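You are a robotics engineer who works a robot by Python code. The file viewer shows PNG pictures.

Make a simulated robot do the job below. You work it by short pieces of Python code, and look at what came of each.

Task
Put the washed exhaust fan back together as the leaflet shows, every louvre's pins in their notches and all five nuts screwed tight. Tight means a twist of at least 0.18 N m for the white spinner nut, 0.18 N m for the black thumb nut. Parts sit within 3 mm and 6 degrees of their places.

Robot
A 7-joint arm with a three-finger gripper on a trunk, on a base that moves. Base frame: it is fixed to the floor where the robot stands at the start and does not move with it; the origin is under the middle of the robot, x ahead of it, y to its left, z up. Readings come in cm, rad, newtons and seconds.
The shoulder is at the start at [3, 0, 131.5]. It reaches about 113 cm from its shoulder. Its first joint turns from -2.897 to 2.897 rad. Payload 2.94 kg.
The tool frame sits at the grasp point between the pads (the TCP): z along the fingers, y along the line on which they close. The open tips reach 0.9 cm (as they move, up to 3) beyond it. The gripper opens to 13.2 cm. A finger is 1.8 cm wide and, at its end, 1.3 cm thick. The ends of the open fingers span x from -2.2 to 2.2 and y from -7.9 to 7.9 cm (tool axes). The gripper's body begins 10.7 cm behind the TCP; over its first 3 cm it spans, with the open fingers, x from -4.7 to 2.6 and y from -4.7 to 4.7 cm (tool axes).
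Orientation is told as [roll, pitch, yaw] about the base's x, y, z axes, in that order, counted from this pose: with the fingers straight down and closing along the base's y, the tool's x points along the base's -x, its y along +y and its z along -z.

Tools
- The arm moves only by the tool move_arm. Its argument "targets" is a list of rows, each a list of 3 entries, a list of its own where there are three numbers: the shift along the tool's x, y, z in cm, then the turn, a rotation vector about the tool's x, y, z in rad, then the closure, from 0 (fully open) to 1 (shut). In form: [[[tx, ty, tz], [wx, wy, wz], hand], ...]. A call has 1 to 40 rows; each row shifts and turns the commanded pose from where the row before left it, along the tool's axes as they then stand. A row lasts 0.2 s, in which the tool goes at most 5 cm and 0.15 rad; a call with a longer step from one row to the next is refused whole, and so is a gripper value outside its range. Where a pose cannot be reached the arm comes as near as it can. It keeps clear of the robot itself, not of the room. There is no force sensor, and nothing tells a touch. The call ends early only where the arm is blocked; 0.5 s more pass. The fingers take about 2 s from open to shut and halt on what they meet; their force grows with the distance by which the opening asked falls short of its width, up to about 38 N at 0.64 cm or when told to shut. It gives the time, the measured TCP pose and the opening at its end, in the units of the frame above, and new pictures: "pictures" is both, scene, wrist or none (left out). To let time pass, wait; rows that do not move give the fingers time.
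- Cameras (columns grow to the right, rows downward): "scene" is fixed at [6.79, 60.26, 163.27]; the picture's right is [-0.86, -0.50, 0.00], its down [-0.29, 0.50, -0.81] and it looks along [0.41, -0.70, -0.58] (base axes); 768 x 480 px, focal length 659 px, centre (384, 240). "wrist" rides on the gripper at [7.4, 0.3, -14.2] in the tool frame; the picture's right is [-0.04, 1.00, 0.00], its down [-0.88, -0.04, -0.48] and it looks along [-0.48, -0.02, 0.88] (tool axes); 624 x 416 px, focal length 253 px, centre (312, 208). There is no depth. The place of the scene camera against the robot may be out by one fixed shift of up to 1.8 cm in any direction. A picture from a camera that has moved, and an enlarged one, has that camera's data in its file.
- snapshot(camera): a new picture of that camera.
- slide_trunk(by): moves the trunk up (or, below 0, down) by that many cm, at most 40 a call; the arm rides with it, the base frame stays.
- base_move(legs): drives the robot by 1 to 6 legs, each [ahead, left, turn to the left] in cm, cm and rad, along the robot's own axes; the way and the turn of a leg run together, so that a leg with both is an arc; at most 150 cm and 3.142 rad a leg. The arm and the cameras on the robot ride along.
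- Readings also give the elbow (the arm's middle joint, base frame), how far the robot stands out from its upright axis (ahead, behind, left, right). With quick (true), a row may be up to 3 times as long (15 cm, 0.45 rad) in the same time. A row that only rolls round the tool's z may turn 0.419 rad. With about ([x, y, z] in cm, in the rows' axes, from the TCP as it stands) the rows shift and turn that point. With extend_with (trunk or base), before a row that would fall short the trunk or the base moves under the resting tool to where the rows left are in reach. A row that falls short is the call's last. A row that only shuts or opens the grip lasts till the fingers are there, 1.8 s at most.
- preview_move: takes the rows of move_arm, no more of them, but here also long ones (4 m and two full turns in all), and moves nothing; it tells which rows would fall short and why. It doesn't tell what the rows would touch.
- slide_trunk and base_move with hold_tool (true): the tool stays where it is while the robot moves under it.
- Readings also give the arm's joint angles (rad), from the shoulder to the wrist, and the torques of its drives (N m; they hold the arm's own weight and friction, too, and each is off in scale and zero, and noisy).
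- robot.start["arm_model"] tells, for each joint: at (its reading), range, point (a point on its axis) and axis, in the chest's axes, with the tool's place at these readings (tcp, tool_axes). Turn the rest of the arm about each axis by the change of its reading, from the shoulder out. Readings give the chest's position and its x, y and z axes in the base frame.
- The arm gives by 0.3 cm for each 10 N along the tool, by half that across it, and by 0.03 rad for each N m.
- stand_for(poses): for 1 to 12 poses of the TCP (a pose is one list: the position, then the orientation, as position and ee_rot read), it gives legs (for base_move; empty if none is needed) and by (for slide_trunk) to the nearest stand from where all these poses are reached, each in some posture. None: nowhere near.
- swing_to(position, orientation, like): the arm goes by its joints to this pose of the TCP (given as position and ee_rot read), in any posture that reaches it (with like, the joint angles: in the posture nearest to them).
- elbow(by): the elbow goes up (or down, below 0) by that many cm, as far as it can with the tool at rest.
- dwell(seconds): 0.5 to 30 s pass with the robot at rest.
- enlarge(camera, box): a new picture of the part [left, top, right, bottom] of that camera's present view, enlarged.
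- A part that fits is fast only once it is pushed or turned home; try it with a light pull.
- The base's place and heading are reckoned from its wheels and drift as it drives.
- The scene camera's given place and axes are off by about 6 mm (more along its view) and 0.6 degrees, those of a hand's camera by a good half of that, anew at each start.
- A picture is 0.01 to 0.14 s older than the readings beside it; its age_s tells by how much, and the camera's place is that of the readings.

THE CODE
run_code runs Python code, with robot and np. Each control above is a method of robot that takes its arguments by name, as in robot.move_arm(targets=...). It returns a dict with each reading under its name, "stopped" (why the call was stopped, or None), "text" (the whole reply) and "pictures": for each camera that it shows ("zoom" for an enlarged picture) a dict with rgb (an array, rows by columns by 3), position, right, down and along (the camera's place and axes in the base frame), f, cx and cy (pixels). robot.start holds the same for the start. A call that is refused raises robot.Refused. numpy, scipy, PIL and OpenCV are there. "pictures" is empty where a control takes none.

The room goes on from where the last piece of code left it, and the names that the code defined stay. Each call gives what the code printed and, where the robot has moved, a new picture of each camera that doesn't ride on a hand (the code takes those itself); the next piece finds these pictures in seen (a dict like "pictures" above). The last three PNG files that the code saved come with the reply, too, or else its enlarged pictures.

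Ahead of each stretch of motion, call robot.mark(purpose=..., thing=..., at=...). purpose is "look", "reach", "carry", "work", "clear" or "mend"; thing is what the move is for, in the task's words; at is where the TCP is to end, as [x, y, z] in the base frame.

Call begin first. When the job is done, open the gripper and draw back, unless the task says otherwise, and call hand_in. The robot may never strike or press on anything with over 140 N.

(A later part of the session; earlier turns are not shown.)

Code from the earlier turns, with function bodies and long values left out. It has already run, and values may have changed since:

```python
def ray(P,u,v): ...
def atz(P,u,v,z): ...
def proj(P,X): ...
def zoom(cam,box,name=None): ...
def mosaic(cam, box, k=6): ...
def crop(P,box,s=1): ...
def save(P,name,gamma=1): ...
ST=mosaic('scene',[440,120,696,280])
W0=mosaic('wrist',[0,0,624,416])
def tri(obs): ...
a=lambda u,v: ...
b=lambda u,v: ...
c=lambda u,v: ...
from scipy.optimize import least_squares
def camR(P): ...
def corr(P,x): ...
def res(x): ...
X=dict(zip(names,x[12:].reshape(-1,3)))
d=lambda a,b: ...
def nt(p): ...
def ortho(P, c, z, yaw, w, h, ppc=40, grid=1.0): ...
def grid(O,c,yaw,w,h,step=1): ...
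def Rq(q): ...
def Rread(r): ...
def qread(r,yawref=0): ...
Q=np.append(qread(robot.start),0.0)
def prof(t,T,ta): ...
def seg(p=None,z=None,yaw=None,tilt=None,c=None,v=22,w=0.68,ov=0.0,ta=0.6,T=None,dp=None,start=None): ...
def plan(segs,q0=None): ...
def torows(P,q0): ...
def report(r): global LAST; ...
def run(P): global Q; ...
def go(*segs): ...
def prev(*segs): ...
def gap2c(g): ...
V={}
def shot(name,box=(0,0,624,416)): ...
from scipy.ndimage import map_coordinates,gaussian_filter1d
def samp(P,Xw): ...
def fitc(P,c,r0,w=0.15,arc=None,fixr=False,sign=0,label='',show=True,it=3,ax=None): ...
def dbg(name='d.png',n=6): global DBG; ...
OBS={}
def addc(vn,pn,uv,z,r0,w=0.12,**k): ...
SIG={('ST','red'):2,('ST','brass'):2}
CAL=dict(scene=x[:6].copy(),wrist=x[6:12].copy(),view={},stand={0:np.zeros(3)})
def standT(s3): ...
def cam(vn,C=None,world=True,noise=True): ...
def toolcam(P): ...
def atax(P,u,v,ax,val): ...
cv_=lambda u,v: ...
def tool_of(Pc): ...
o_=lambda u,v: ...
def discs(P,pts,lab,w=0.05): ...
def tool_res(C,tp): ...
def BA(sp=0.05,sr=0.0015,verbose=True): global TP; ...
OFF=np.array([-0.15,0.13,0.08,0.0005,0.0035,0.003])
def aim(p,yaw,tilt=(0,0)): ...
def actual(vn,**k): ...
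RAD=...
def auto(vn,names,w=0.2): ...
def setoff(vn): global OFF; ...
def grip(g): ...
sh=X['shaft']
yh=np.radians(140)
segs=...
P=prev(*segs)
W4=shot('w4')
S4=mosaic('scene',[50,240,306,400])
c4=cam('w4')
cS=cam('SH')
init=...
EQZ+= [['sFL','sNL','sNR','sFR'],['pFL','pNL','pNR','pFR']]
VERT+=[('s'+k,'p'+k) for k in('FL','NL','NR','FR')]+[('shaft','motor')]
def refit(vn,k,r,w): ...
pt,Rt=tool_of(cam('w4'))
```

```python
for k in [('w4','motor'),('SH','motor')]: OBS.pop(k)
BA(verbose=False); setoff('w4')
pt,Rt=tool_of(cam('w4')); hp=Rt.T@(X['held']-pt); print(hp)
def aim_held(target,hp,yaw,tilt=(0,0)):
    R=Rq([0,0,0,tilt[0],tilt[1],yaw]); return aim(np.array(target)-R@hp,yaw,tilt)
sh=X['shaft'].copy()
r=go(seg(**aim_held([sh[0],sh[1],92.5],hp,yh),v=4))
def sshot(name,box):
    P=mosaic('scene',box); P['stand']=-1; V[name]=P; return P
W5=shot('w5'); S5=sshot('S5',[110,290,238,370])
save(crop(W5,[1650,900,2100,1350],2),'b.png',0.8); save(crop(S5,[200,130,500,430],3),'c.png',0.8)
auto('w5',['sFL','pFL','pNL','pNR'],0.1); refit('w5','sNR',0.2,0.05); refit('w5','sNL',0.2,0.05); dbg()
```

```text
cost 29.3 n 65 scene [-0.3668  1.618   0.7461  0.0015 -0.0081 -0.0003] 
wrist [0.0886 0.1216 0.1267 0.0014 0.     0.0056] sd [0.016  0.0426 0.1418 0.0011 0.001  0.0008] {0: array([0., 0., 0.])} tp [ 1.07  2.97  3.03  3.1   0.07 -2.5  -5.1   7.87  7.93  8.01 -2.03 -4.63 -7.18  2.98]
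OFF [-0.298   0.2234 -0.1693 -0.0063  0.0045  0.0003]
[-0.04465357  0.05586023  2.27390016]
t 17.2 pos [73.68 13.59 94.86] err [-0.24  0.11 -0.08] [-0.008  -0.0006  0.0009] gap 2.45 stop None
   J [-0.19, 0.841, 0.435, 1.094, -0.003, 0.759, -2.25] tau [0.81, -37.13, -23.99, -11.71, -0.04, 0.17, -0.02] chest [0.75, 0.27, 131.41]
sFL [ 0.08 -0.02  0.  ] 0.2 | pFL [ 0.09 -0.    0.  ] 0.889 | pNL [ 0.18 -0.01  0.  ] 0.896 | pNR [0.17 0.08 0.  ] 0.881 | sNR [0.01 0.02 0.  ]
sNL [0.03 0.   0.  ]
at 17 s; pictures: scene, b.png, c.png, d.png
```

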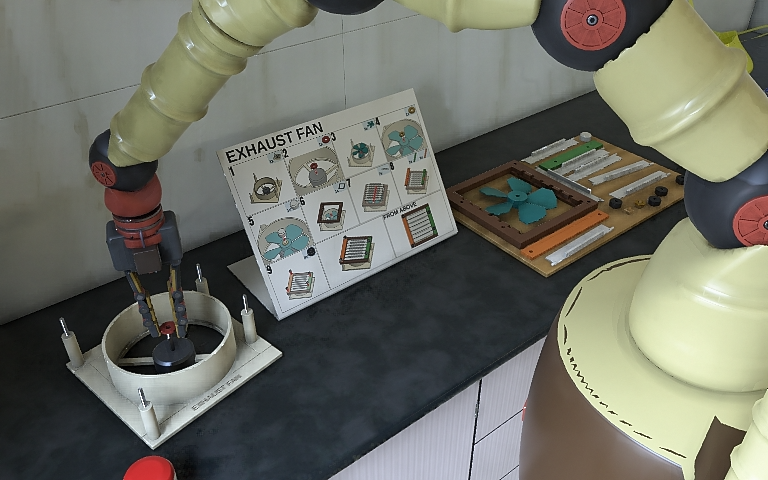

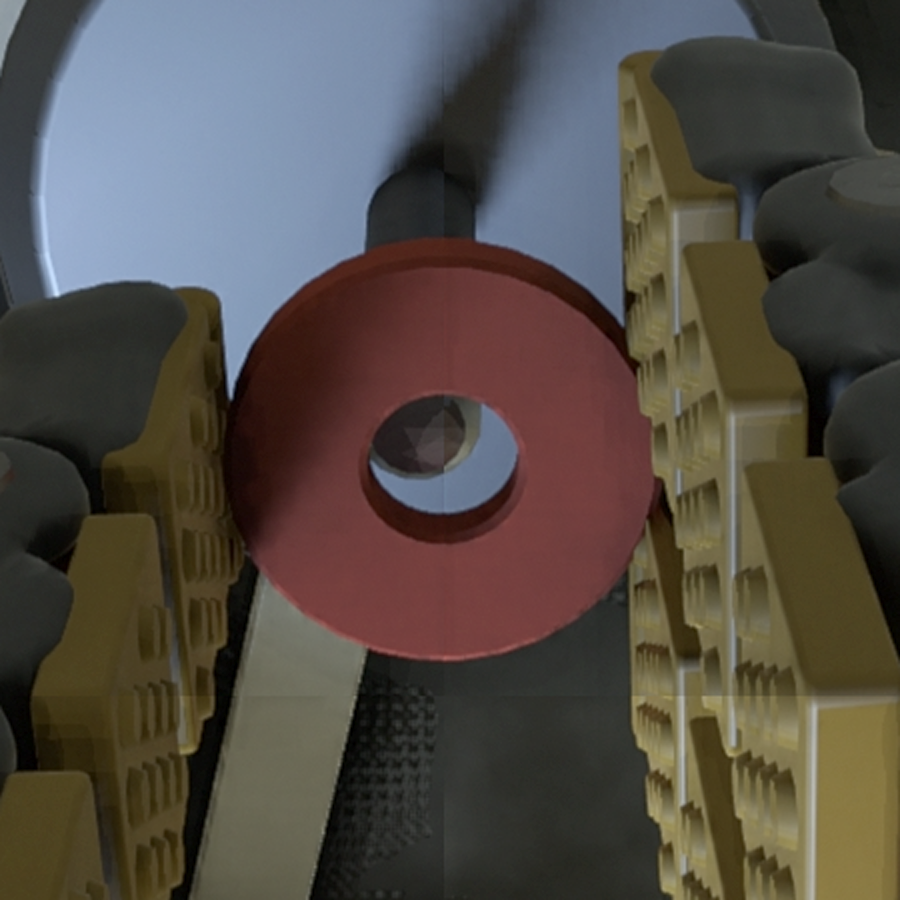

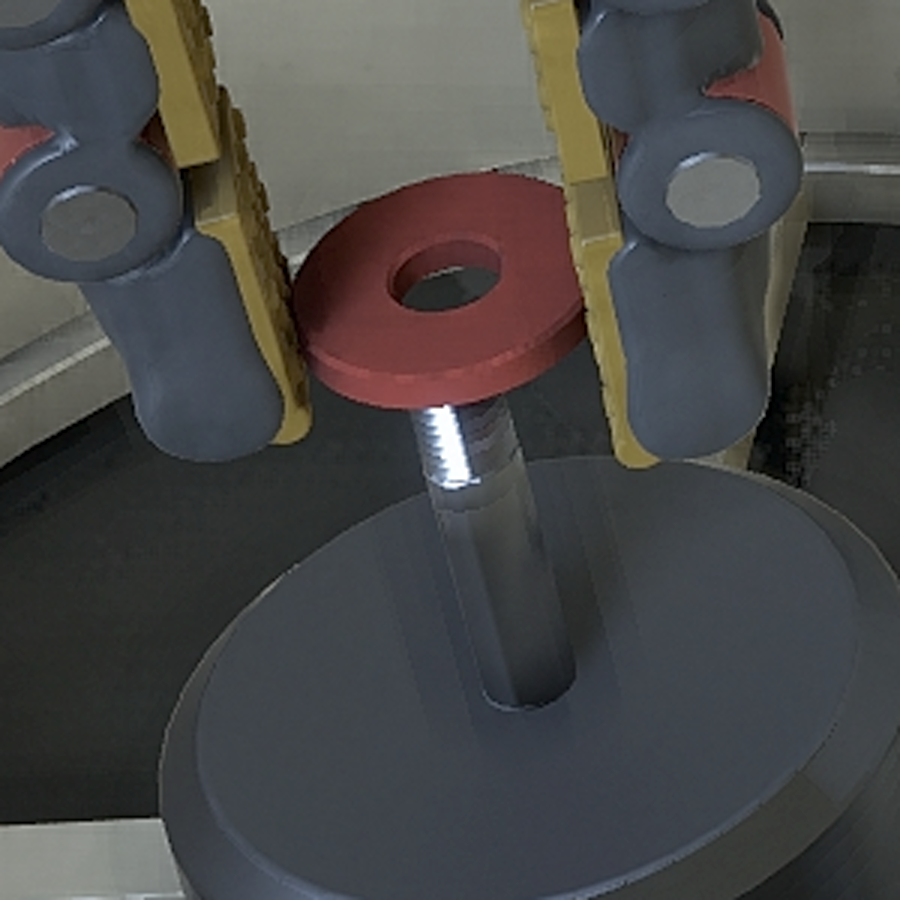

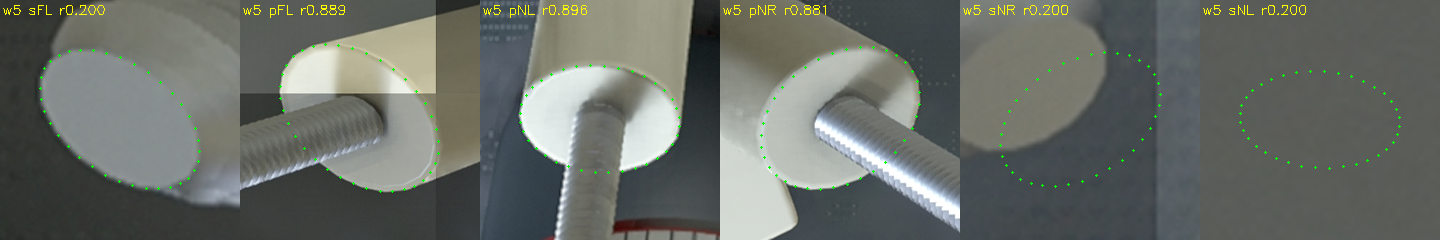

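```python
def pose1(vn,sp=0.06,sr=0.0015):
    ps=[p for (v,p) in OBS if v==vn]; Xs=np.array([X[p] for p in ps]); UV=np.array([OBS[(vn,p)] for p in ps]); SG=np.array([SIG.get((vn,p),0.7) for p in ps])[:,None]
    def f(e):
        CAL['view'][vn]=e; return np.concatenate([e/([sp]*3+[sr]*3),((proj(cam(vn),Xs)-UV)/SG).ravel()])
    s=least_squares(f,np.zeros(6),loss='soft_l1',f_scale=2,x_scale=[1,1,1,.03,.03,.03]); CAL['view'][vn]=s.x
    print(vn,'noise',s.x.round(4),'res',dict(zip(ps,np.linalg.norm(proj(cam(vn),Xs)-UV,axis=1).round(1).tolist())))
for k in ('sNR','sNL'): OBS.pop(('w5',k))
for k in ('pFL','pNL','pNR'): SIG[('w5',k)]=1.5
pose1('w5'); refit('w5','sNR',0.2,0.05); pose1('w5')
pt,Rt=tool_of(cam('w5')); X['held5']=pt+Rt@hp; RAD['held5']=0.47
auto('w5',['held5'],0.06); auto('S5',['held5'],0.06); dbg(); print()
Xh,e=tri([(cam('w5'),*OBS[('w5','held5')]),(cam('S5'),*OBS[('S5','held5')])]); print(X['held5'],Xh,e,X['shaft'])
print((actual('w5')-Q[:6]).round(4))
```

```text
w5 noise [-0.0929 -0.0351  0.0715 -0.0006  0.0008  0.0008] res {'sFL': 0.1, 'pFL': 0.4, 'pNL': 0.5, 'pNR': 0.5}
sNR [0.03 0.   0.  ]
w5 noise [-0.1031 -0.0344  0.0843 -0.001   0.0007  0.0005] res {'sFL': 0.1, 'pFL': 0.2, 'pNL': 0.6, 'pNR': 1.0, 'sNR': 0.3}
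held5 [-0.   -0.01  0.  ] 0.479 | held5 [ 0.01 -0.05  0.  ] 0.45 | 
[73.48879489 13.56387004 92.49092484] [73.488403   13.53331729 92.51350461] [array([-0.00663771, -0.00870774, -0.0004438 ]), array([0.00663771, 0.00870774, 0.0004438 ])] [73.5519734  13.69121199 91.76483605]
[-0.3662  0.104  -0.1783 -0.0098  0.0023  0.0009]
at 17 s; pictures: d.png
```

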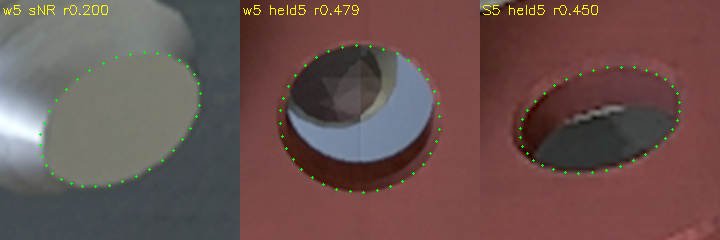

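```python
r=go(seg(dp=[0.064,0.14,-0.3],v=2))
W6=shot('w6'); S6=sshot('S6',[110,290,238,370])
def locate(vn,big,small=()):
    auto(vn,big,0.2)
    for k in big: SIG[(vn,k)]=1.5
    print(); pose1(vn)
    for k in small: refit(vn,k,0.2,0.05)
    if small: pose1(vn)
    print('off',(actual(vn)-V[vn]['Q'][:6]).round(4))
locate('w6',['pFL','pNL','pNR'],['sFL','sNR'])
pt,Rt=tool_of(cam('w6')); print(pt+Rt@hp-X['shaft']); dbg()
save(crop(W6,[1650,900,2100,1350],2),'b.png',0.8)
```

```text
t 18.1 pos [73.68 13.71 94.45] err [-0.3   0.09 -0.19] [-0.008  -0.0006  0.0009] gap 2.45 stop None
   J [-0.192, 0.85, 0.435, 1.087, -0.003, 0.759, -2.248] tau [0.58, -37.73, -23.81, -12.01, -0.09, -0.04, -0.07] chest [0.76, 0.27, 131.41]
pFL [0.04 0.04 0.  ] 0.899 | pNL [-0.02  0.11  0.  ] 0.906 | pNR [-0.03  0.04  0.  ] 0.899 | 
w6 noise [-0.0121 -0.0212 -0.0281 -0.0006 -0.0006  0.0013] res {'pFL': 0.6, 'pNL': 0.7, 'pNR': 0.3}
sFL [ 0.01 -0.    0.  ]
sNR [-0. -0.  0.]
w6 noise [-0.0166 -0.0164 -0.0305 -0.0007 -0.0007  0.0015] res {'pFL': 0.5, 'pNL': 0.6, 'pNR': 0.5, 'sFL': 0.1, 'sNR': 0.0}
off [-0.3448  0.0907 -0.2436 -0.0087  0.0012  0.0003]
[0.02478773 0.00195397 0.36072653]
at 18 s; pictures: scene, d.png, b.png
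```

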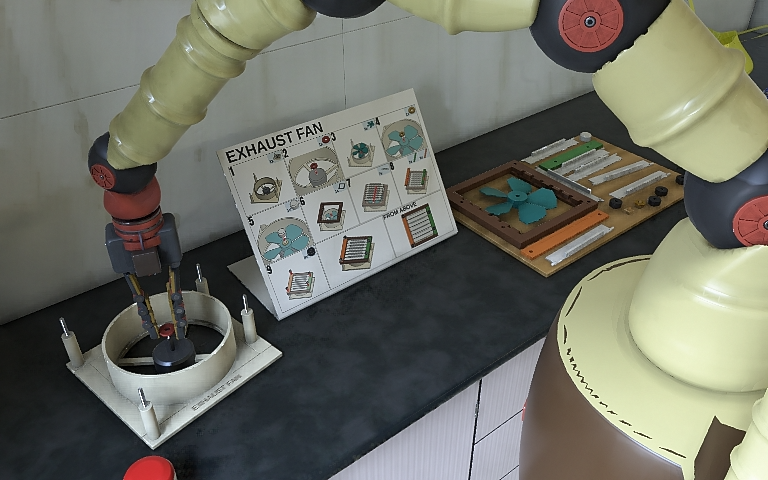

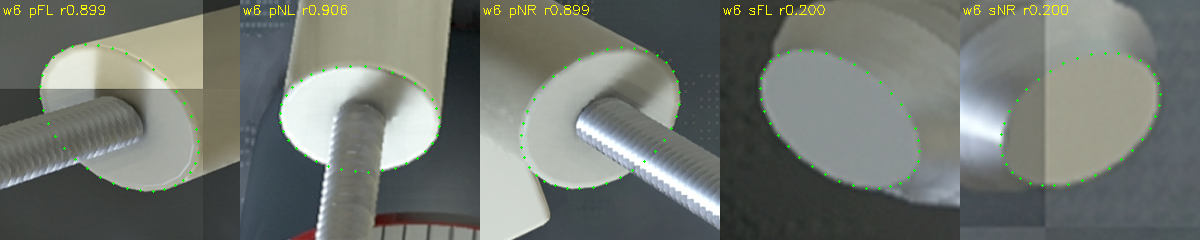

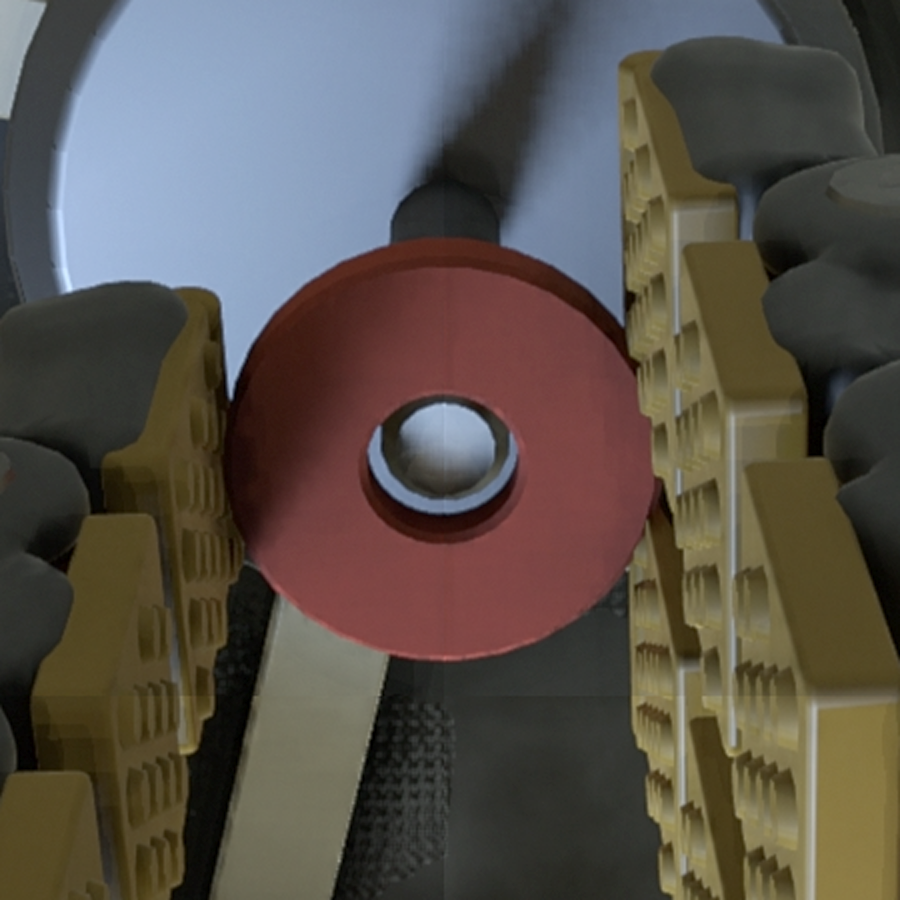

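```python
cS=cam('SH')
for z in (87.5,87.6,87.7,87.8):
    c,r_,e=fitc(cS,[sh[0],sh[1],z],2.6,0.15,label=str(z)); print(z,(c-sh).round(2),round(r_,2),round(e,3))
DBG=[]
save(crop(ST,[210,320,730,650],2.8),'a.png',0.7); save(crop(W0,[1490,1610,2000,2000],2.8),'b.png',0.7)
```

```text
87.5 [ 0.06 -0.05 -4.26] 2.56 0.029
87.6 [ 0.01 -0.07 -4.16] 2.63 0.026
87.7 [-0.05 -0.   -4.06] 2.65 0.028
87.8 [ 0.07 -0.03 -3.96] 2.75 0.01
at 18 s; pictures: a.png, b.png
```

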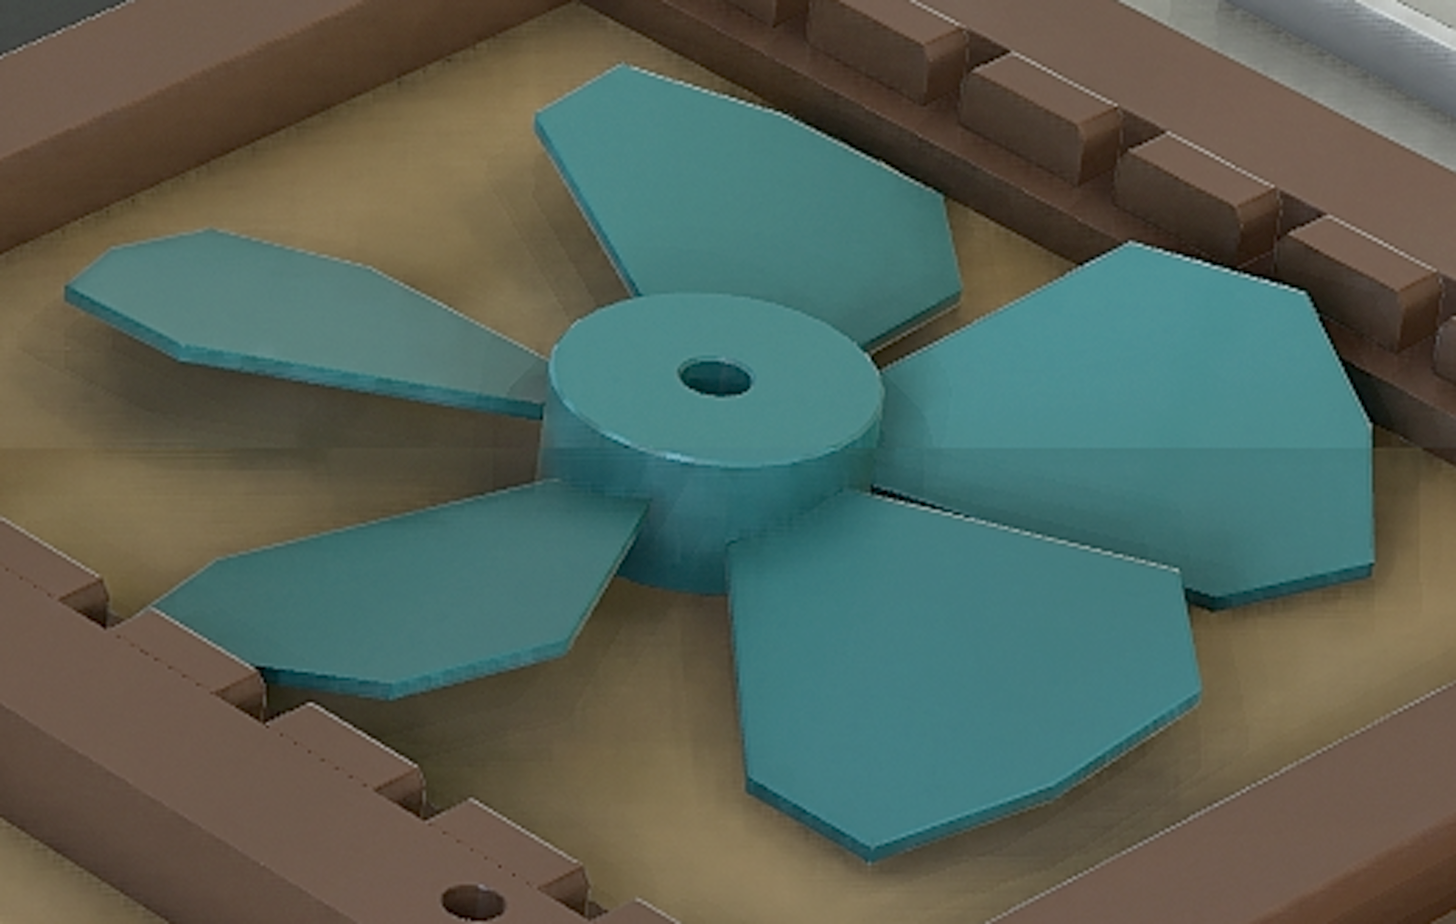

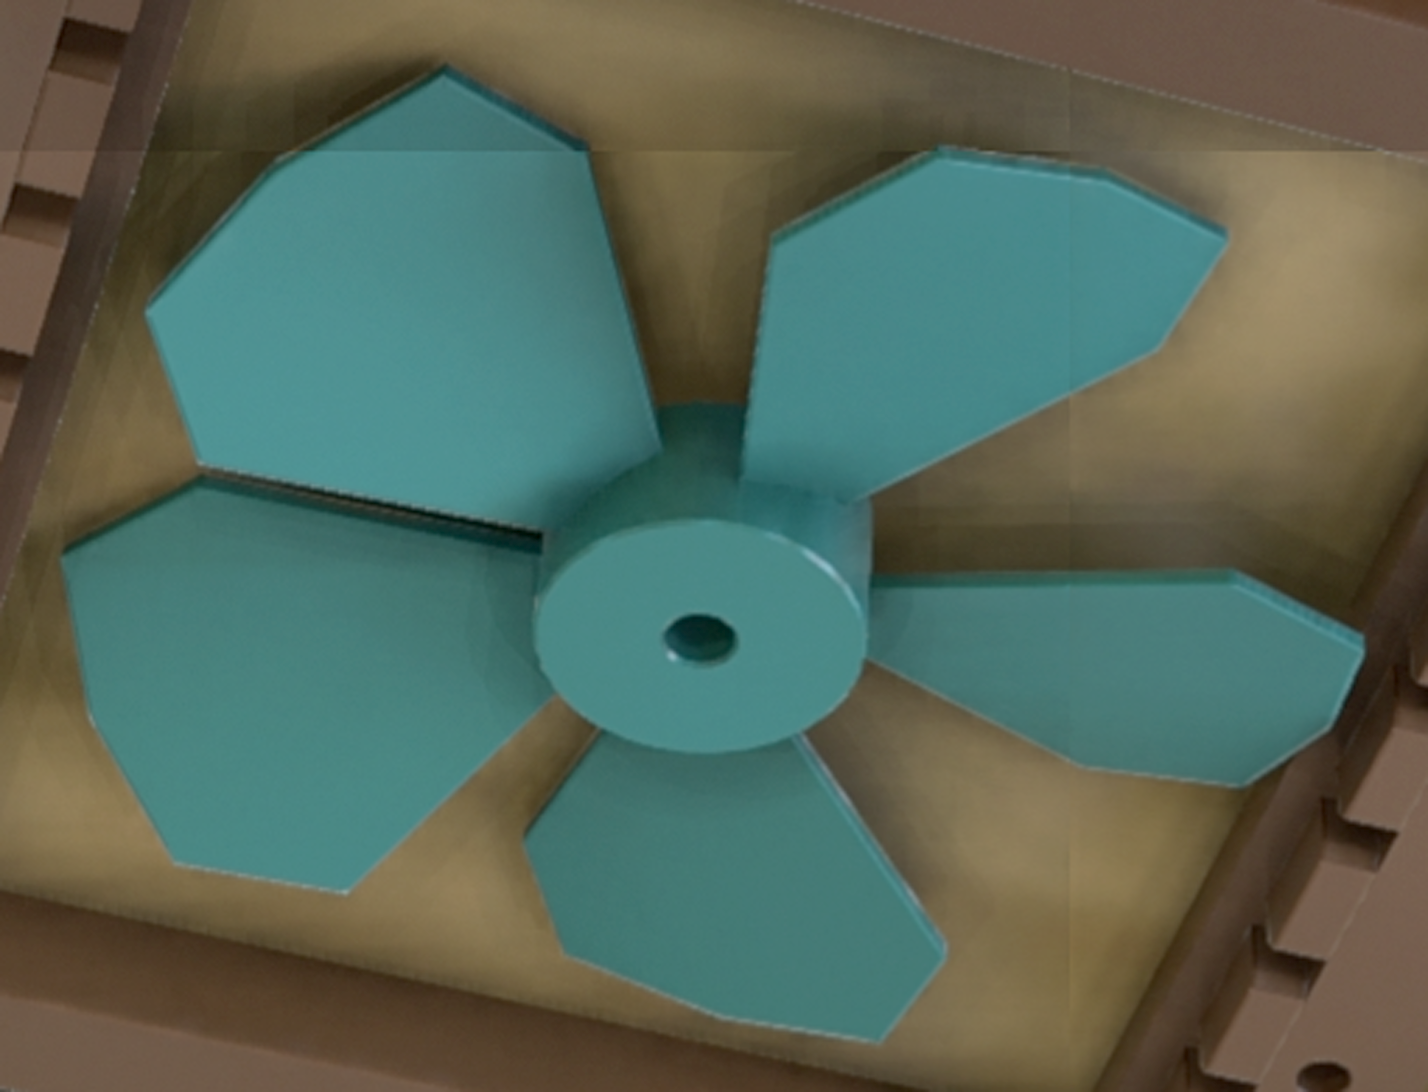

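```python
cT=cam('ST'); c0=cam('w0')
sa=lambda u,v:(cT,210+u/2.8,320+v/2.8); wb=lambda u,v:(c0,1490+u/2.8,1610+v/2.8)
bl=[((728,541),(660,447)),((748,778),(588,152)),((872,848),(445,70)),((1055,785),(280,162)),((1200,690),(148,315)),((1180,572),(198,463))]
BP=[]
for a_,b_ in bl:
    p,e=tri([sa(*a_),wb(*b_)]); q=p-X['hub']; BP.append(q); print(q.round(2),'r',np.hypot(*q[:2]).round(2),'az',np.degrees(np.arctan2(q[1],q[0])).round(1),np.linalg.norm(e[0]).round(2))
BP=np.array(BP); pl=np.linalg.lstsq(np.c_[BP[:,:2],np.ones(6)],BP[:,2],rcond=None)[0]; print(pl)
c,r_,e=fitc(c0,X['hub'],1.95,0.15,show=False); print(c,r_)
def z_on_cyl(P,u,v,c,r,front=True):
    o,d_=ray(P,u,v); a=d_[:2]@d_[:2]; b=2*d_[:2]@(o[:2]-c[:2]); cc=(o[:2]-c[:2])@(o[:2]-c[:2])-r*r
    s=(-b+(-1 if front else 1)*np.sqrt(max(b*b-4*a*cc,0)))/2/a; return o+s*d_
print('root hi',z_on_cyl(*sa(866,491),X['hub'],2.0)-X['hub'],'hub bottom',z_on_cyl(*sa(700,594),X['hub'],2.0))
print('motor top',z_on_cyl(cam('S5'),200+530/3,130+709/3,sh,0.39),'thread end',z_on_cyl(cam('S5'),200+478/3,130+482/3,sh,0.39))
```

```text
[-0.24 -0.74 -2.83] r 0.78 az -107.8 0.06
[-0.67 -2.17 -7.47] r 2.27 az -107.1 0.35
[-1.6  -4.13 -8.9 ] r 4.43 az -111.2 0.13
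[-2.89 -5.72 -7.26] r 6.41 az -116.8 1.16
[-3.92 -6.53 -4.77] r 7.62 az -121.0 2.13
[-3.74 -5.47 -2.39] r 6.62 az -124.4 2.11
[-5.61486394  3.82115457 -2.05011248]
[ 43.75808291 -56.985906    87.72422498] 2.101403614212957
root hi [-1.95558641 -0.57632354 -1.37729015] hub bottom [ 43.0200785  -55.1279426   85.74904181]
motor top [73.27511943 13.96589704 87.88232001] thread end [73.23470385 13.91801594 90.56501925]
at 18 s; pictures: none, as the robot has not moved
```

```python
bl=[((728,541),(850,502)),((748,778),(1157,348)),((872,848),(1228,237)),((1055,785),(1108,178)),((1200,690),(942,152)),((1180,572),(772,240)),((866,491),(745,478))]
BP=[]
for a_,b_ in bl:
    p,e=tri([sa(*a_),wb(*b_)]); q=p-X['hub']; BP.append(q); print(q.round(2),'r',np.hypot(*q[:2]).round(2),'az',np.degrees(np.arctan2(q[1],q[0])).round(1),np.linalg.norm(e[0]).round(2))
BP=np.array(BP); pl=np.linalg.lstsq(np.c_[BP[:,:2],np.ones(7)],BP[:,2],rcond=None)[0]; print(pl)
print('hub bottom',z_on_cyl(*sa(700,594),X['hub'],2.1))
from matplotlib.path import Path as MP
```

```text
[-1.04  1.9  -1.1 ] r 2.16 az 118.7 0.03
[-2.9   5.88 -1.74] r 6.56 az 116.2 0.0
[-4.85  6.82 -1.59] r 8.37 az 125.4 0.02
[-6.56  5.41 -0.9 ] r 8.51 az 140.5 0.02
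[-7.65  3.49 -0.28] r 8.41 az 155.4 0.04
[-6.62  1.43 -0.02] r 6.78 az 167.8 0.02
[-2.31  0.73 -0.5 ] r 2.43 az 162.4 0.05
[-0.17776392 -0.242714   -0.79624755]
hub bottom [ 42.9902637  -55.03220056  85.81165625]
Traceback (most recent call last):
  File "code31", line 7, in <module>
    from matplotlib.path import Path as MP
ModuleNotFoundError: No module named 'matplotlib'
at 18 s; pictures: none, as the robot has not moved
```

```python
robot.mark(purpose='carry',thing='red washer',at=[sh[0],sh[1],90.95])
P=plan([seg(dp=[-0.02,0,-3.43],v=3)]); r=run(P)
robot.mark(purpose='clear',thing='red washer',at=[sh[0],sh[1],90.95])
r=run(grip(3.4))
Wx=shot('wx',(260,138,364,207)); save(crop(Wx,[0,0,624,416],2),'b.png',0.8)
Sx=mosaic('scene',[110,300,238,380]); save(crop(Sx,[200,130,560,430],3),'c.png',0.8)
SL=mosaic('scene',[250,105,506,265]); save(crop(SL,[500,30,1100,400],2.5),'a.png',0.9)
```

```text
t 20.2 pos [73.76 13.69 91.02] err [-0.2   0.07 -0.19] [-0.004   0.0026 -0.0011] gap 2.36 stop None
   J [-0.19, 0.908, 0.44, 1.056, 0.002, 0.731, -2.253] tau [1.18, -38.93, -24.05, -11.31, -0.02, -0.16, -0.02] chest [0.77, 0.27, 131.41]
t 20.9 pos [73.71 13.69 91.02] err [-0.25  0.07 -0.19] [-0.0048  0.0032 -0.0011] gap 3.45 stop None
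   J [-0.19, 0.908, 0.44, 1.056, 0.002, 0.731, -2.253] tau [0.9, -38.64, -23.37, -11.35, 0.02, 0.14, -0.08] chest [0.77, 0.27, 131.41]
at 21 s; pictures: scene, b.png, c.png, a.png
```

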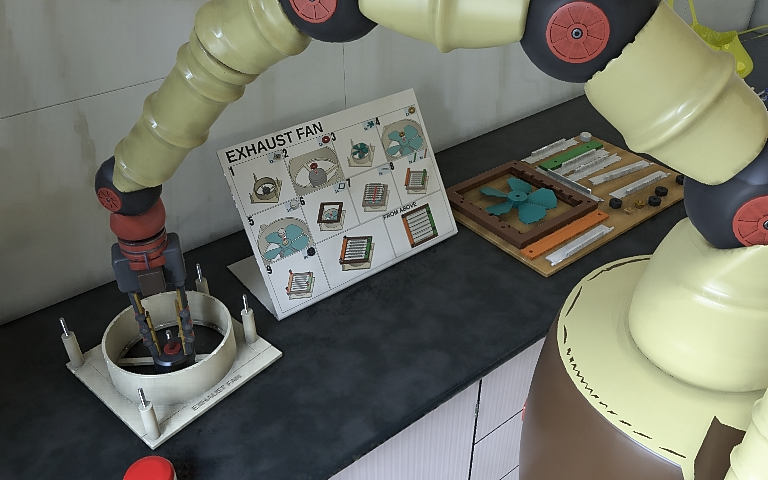

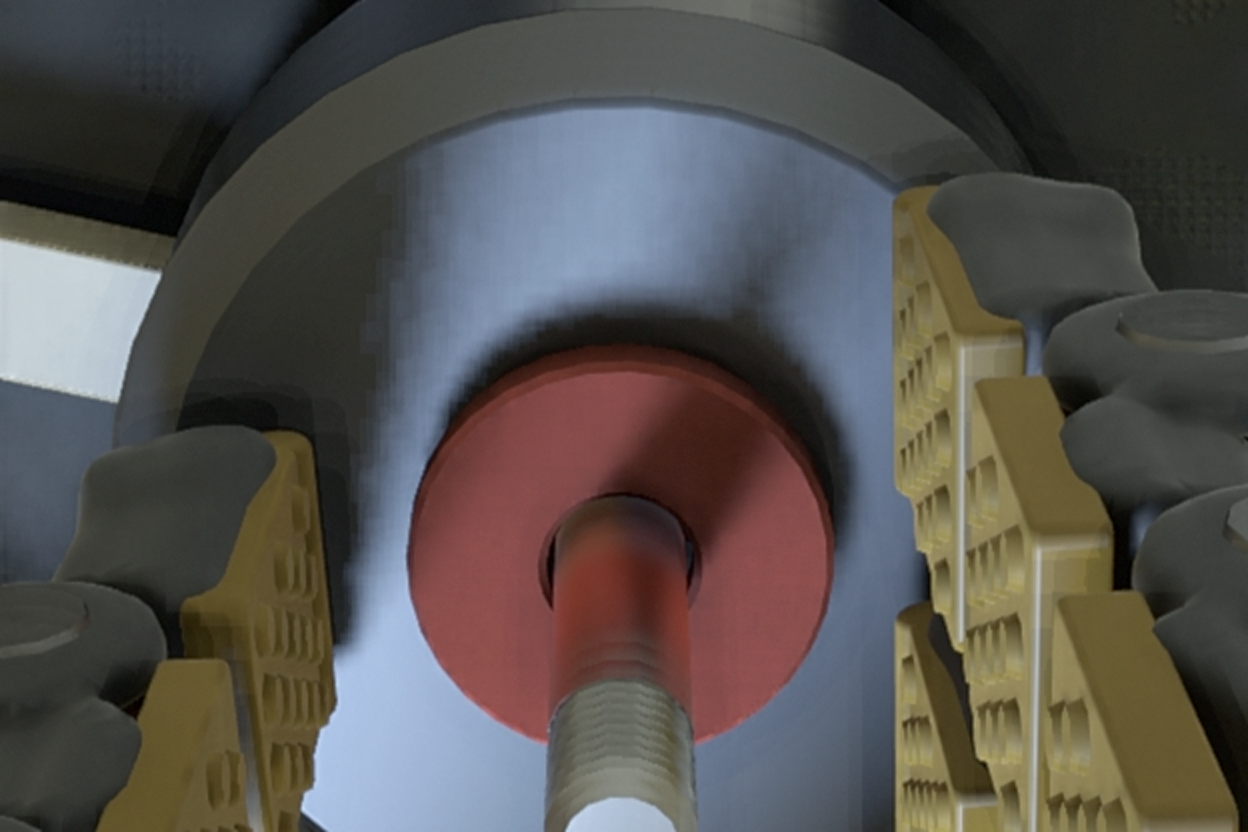

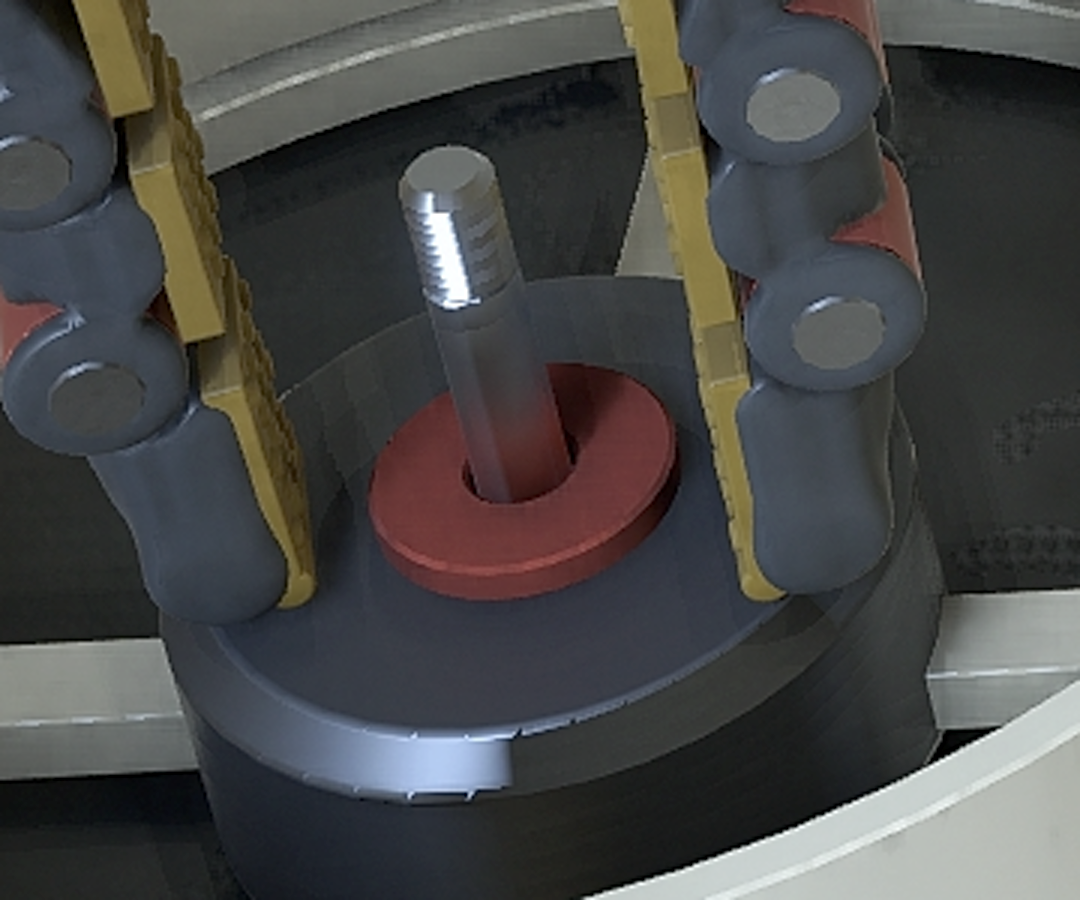

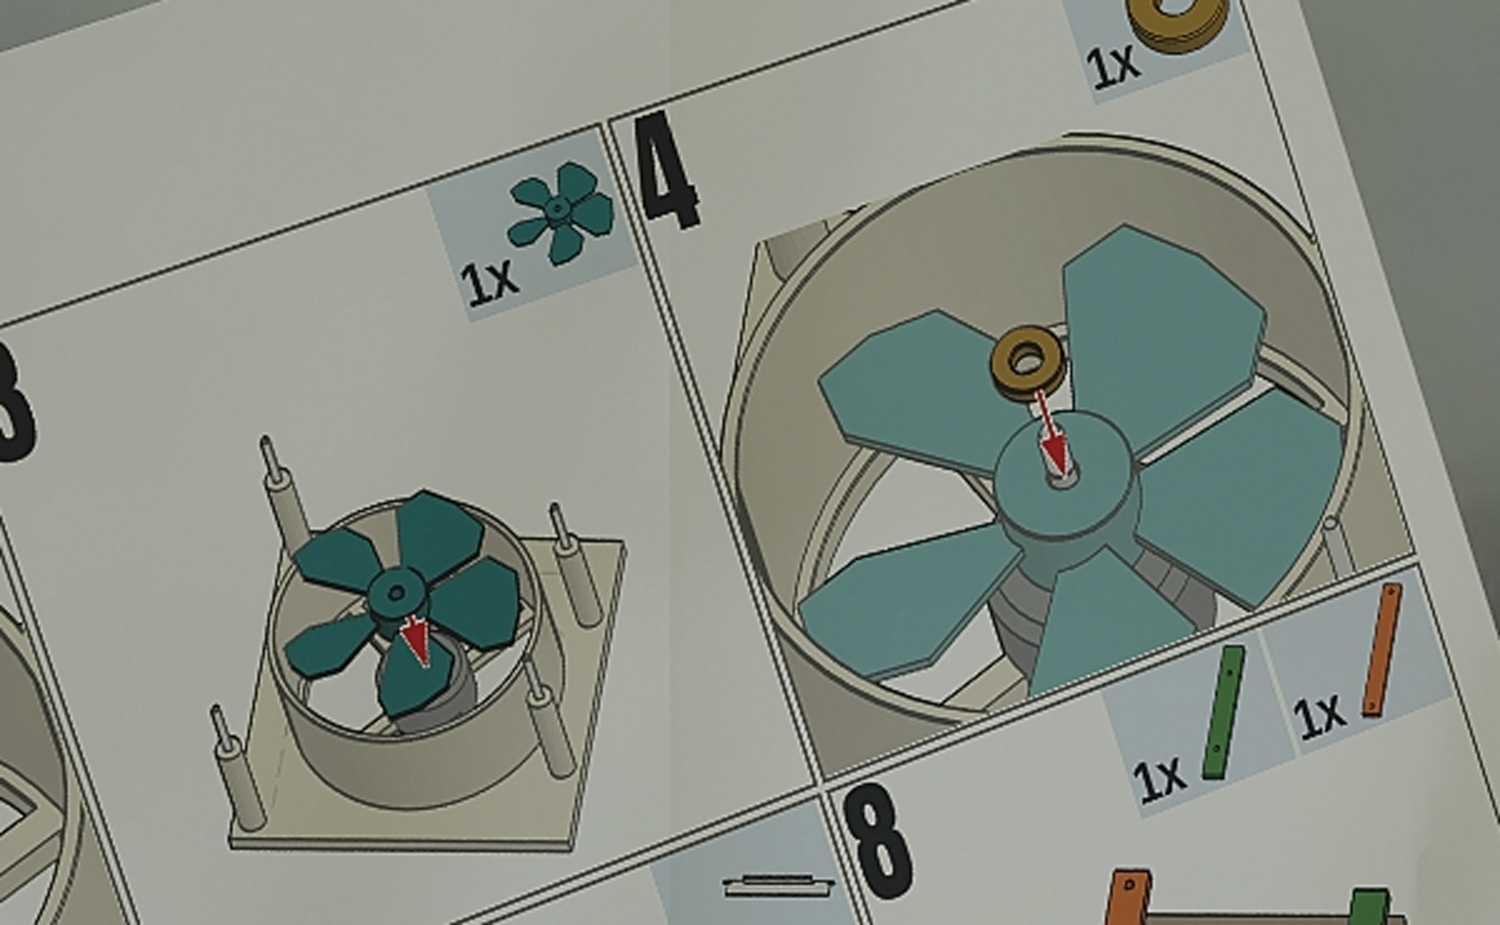

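```python
W7=shot('w7'); locate('w7',['pFL','pNR']); DBG=[]
def unwrap(P,c,r,z0,z1,span=75):
    a0=np.arctan2(*(P['position']-c)[1::-1]); an=a0+np.radians(np.linspace(-span,span,300)); zz=np.arange(z1,z0,-0.003)
    Xw=np.stack(np.broadcast_arrays(c[0]+r*np.cos(an)[None],c[1]+r*np.sin(an)[None],zz[:,None]),-1)
    I=np.log(samp(P,Xw).mean(2)+20); I=I-gaussian_filter1d(I,25,axis=0); I=gaussian_filter1d(I,4,axis=1); I/=np.sqrt(gaussian_filter1d((I**2).mean(0),5))[None]
    F=np.fft.rfft(I*np.hanning(len(zz))[:,None],4096,axis=0); f=np.fft.rfftfreq(4096,0.003); m=(f>3)&(f<14); k=np.where(m)[0][np.abs(F[m]).sum(1).argmax()]
    ph=np.unwrap(np.angle(F[k])); print('pitch',round(1/f[k],3),'phase slope (turns/turn)',np.polyfit(an[30:-30],ph[30:-30],1)[0].round(2))
    return np.clip(128+60*I,0,255).astype(np.uint8)
ims=[unwrap(cam('w7'),sh,0.39,90.55,91.65),unwrap(cam('w0'),sh,0.39,90.55,91.65),unwrap(cam('SH'),sh,0.39,90.55,91.65),
     unwrap(cam('w6'),X['sNR'],0.29,93.55,94.65),unwrap(cam('w6'),X['sFL'],0.29,93.55,94.65)]
save(np.hstack([i[:360] for i in ims]),'a.png')
save(crop(W7,[1780,1080,1960,1330],5),'b.png',0.8)
```

```text
pFL [0.16 0.09 0.  ] 0.9 | pNR [-0.01  0.    0.  ] 0.904 | 
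w7 noise [-0.0799 -0.004  -0.0883 -0.0003  0.0004  0.0014] res {'pFL': 0.5, 'pNR': 0.4}
off [-0.378   0.1072 -0.15   -0.0072  0.0056 -0.0001]
pitch 0.125 phase slope (turns/turn) -0.15
pitch 0.125 phase slope (turns/turn) 1.61
pitch 0.125 phase slope (turns/turn) 4.12
pitch 0.1 phase slope (turns/turn) 0.38
pitch 0.1 phase slope (turns/turn) 0.39
at 21 s; pictures: a.png, b.png
```

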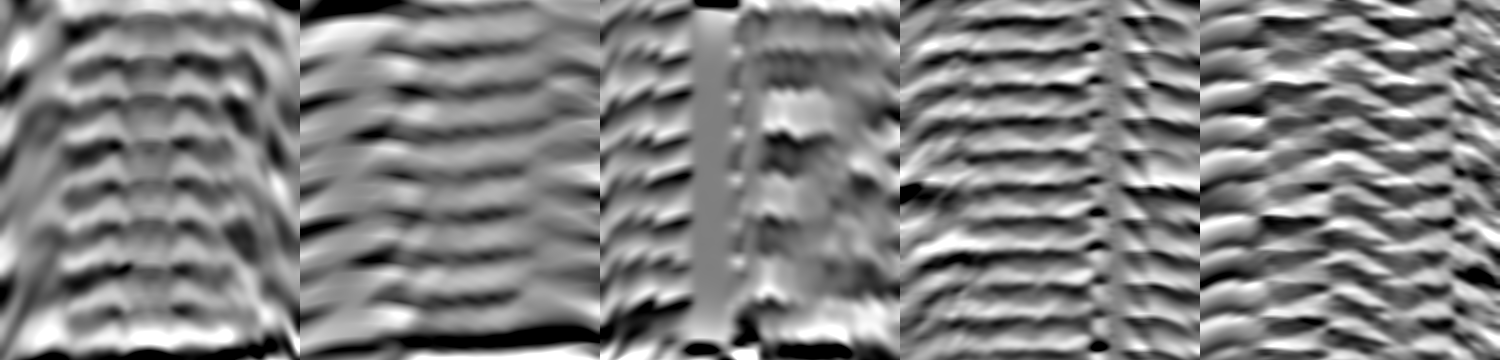

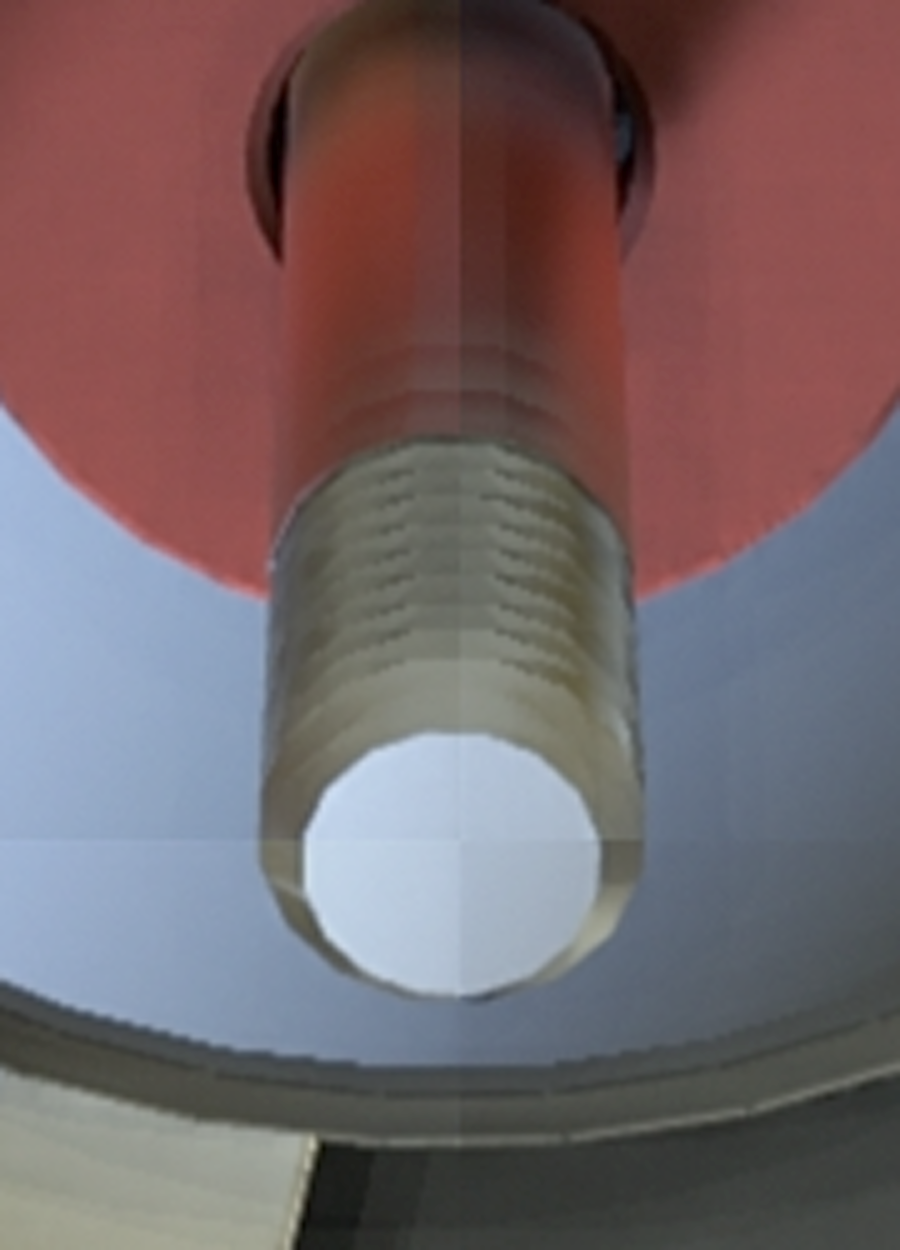

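```python
OFF_H=np.array([-0.35,0.10,-0.18,-0.008,0.003,0.0003]); OFF_T=np.array([-0.10,0.11,0.12,-0.002,0.002,0.0003])
OFF=OFF_T.copy(); hub=X['hub']; yi=np.radians(69)
A=aim([hub[0],hub[1],92.2],yi)
segs=[seg(z=101.3,v=14),seg(p=A['p'][:2],yaw=A['yaw'],tilt=A['tilt'],c=gap2c(5.0),v=23,ov=0.45),seg(z=A['p'][2],v=12,ov=0.85)]
P=prev(*segs); print(np.array([nt(p[:3]) for p in P[::2]]))
robot.mark(purpose='reach',thing='impeller',at=[hub[0],hub[1],90.2])
r=run(P)
W8=shot('w8'); save(crop(W8,[0,0,3744,2496],0.4),'a.png',0.8)
```

```text
27 rows
every row is in reach
[[ 64.17  39.22  91.45]
 [ 64.17  39.22  95.31]
 [ 64.17  39.14 100.28]
 [ 63.99  34.33 101.3 ]
 [ 63.67  25.29 101.3 ]
 [ 63.34  16.21 101.3 ]
 [ 63.02   7.13 101.3 ]
 [ 62.69  -1.94 101.3 ]
 [ 62.36 -11.02 101.3 ]
 [ 62.04 -20.09 101.3 ]
 [ 61.71 -29.17 101.14]
 [ 61.44 -36.64  97.96]
 [ 61.41 -37.59  93.44]
 [ 61.41 -37.59  92.08]]
t 27.4 pos [ 43.89 -57.13  92.11] err [ 0.03 -0.03  0.03] [-0.0005  0.0004  0.001 ] gap 4.96 stop None
   J [0.953, 0.845, 0.476, 1.108, 0.005, 0.709, -2.162] tau [0.27, -37.24, -22.93, -10.83, 0.03, 0.08, 0.03] chest [0.59, -0.51, 131.38]
at 27 s; pictures: scene, a.png
```

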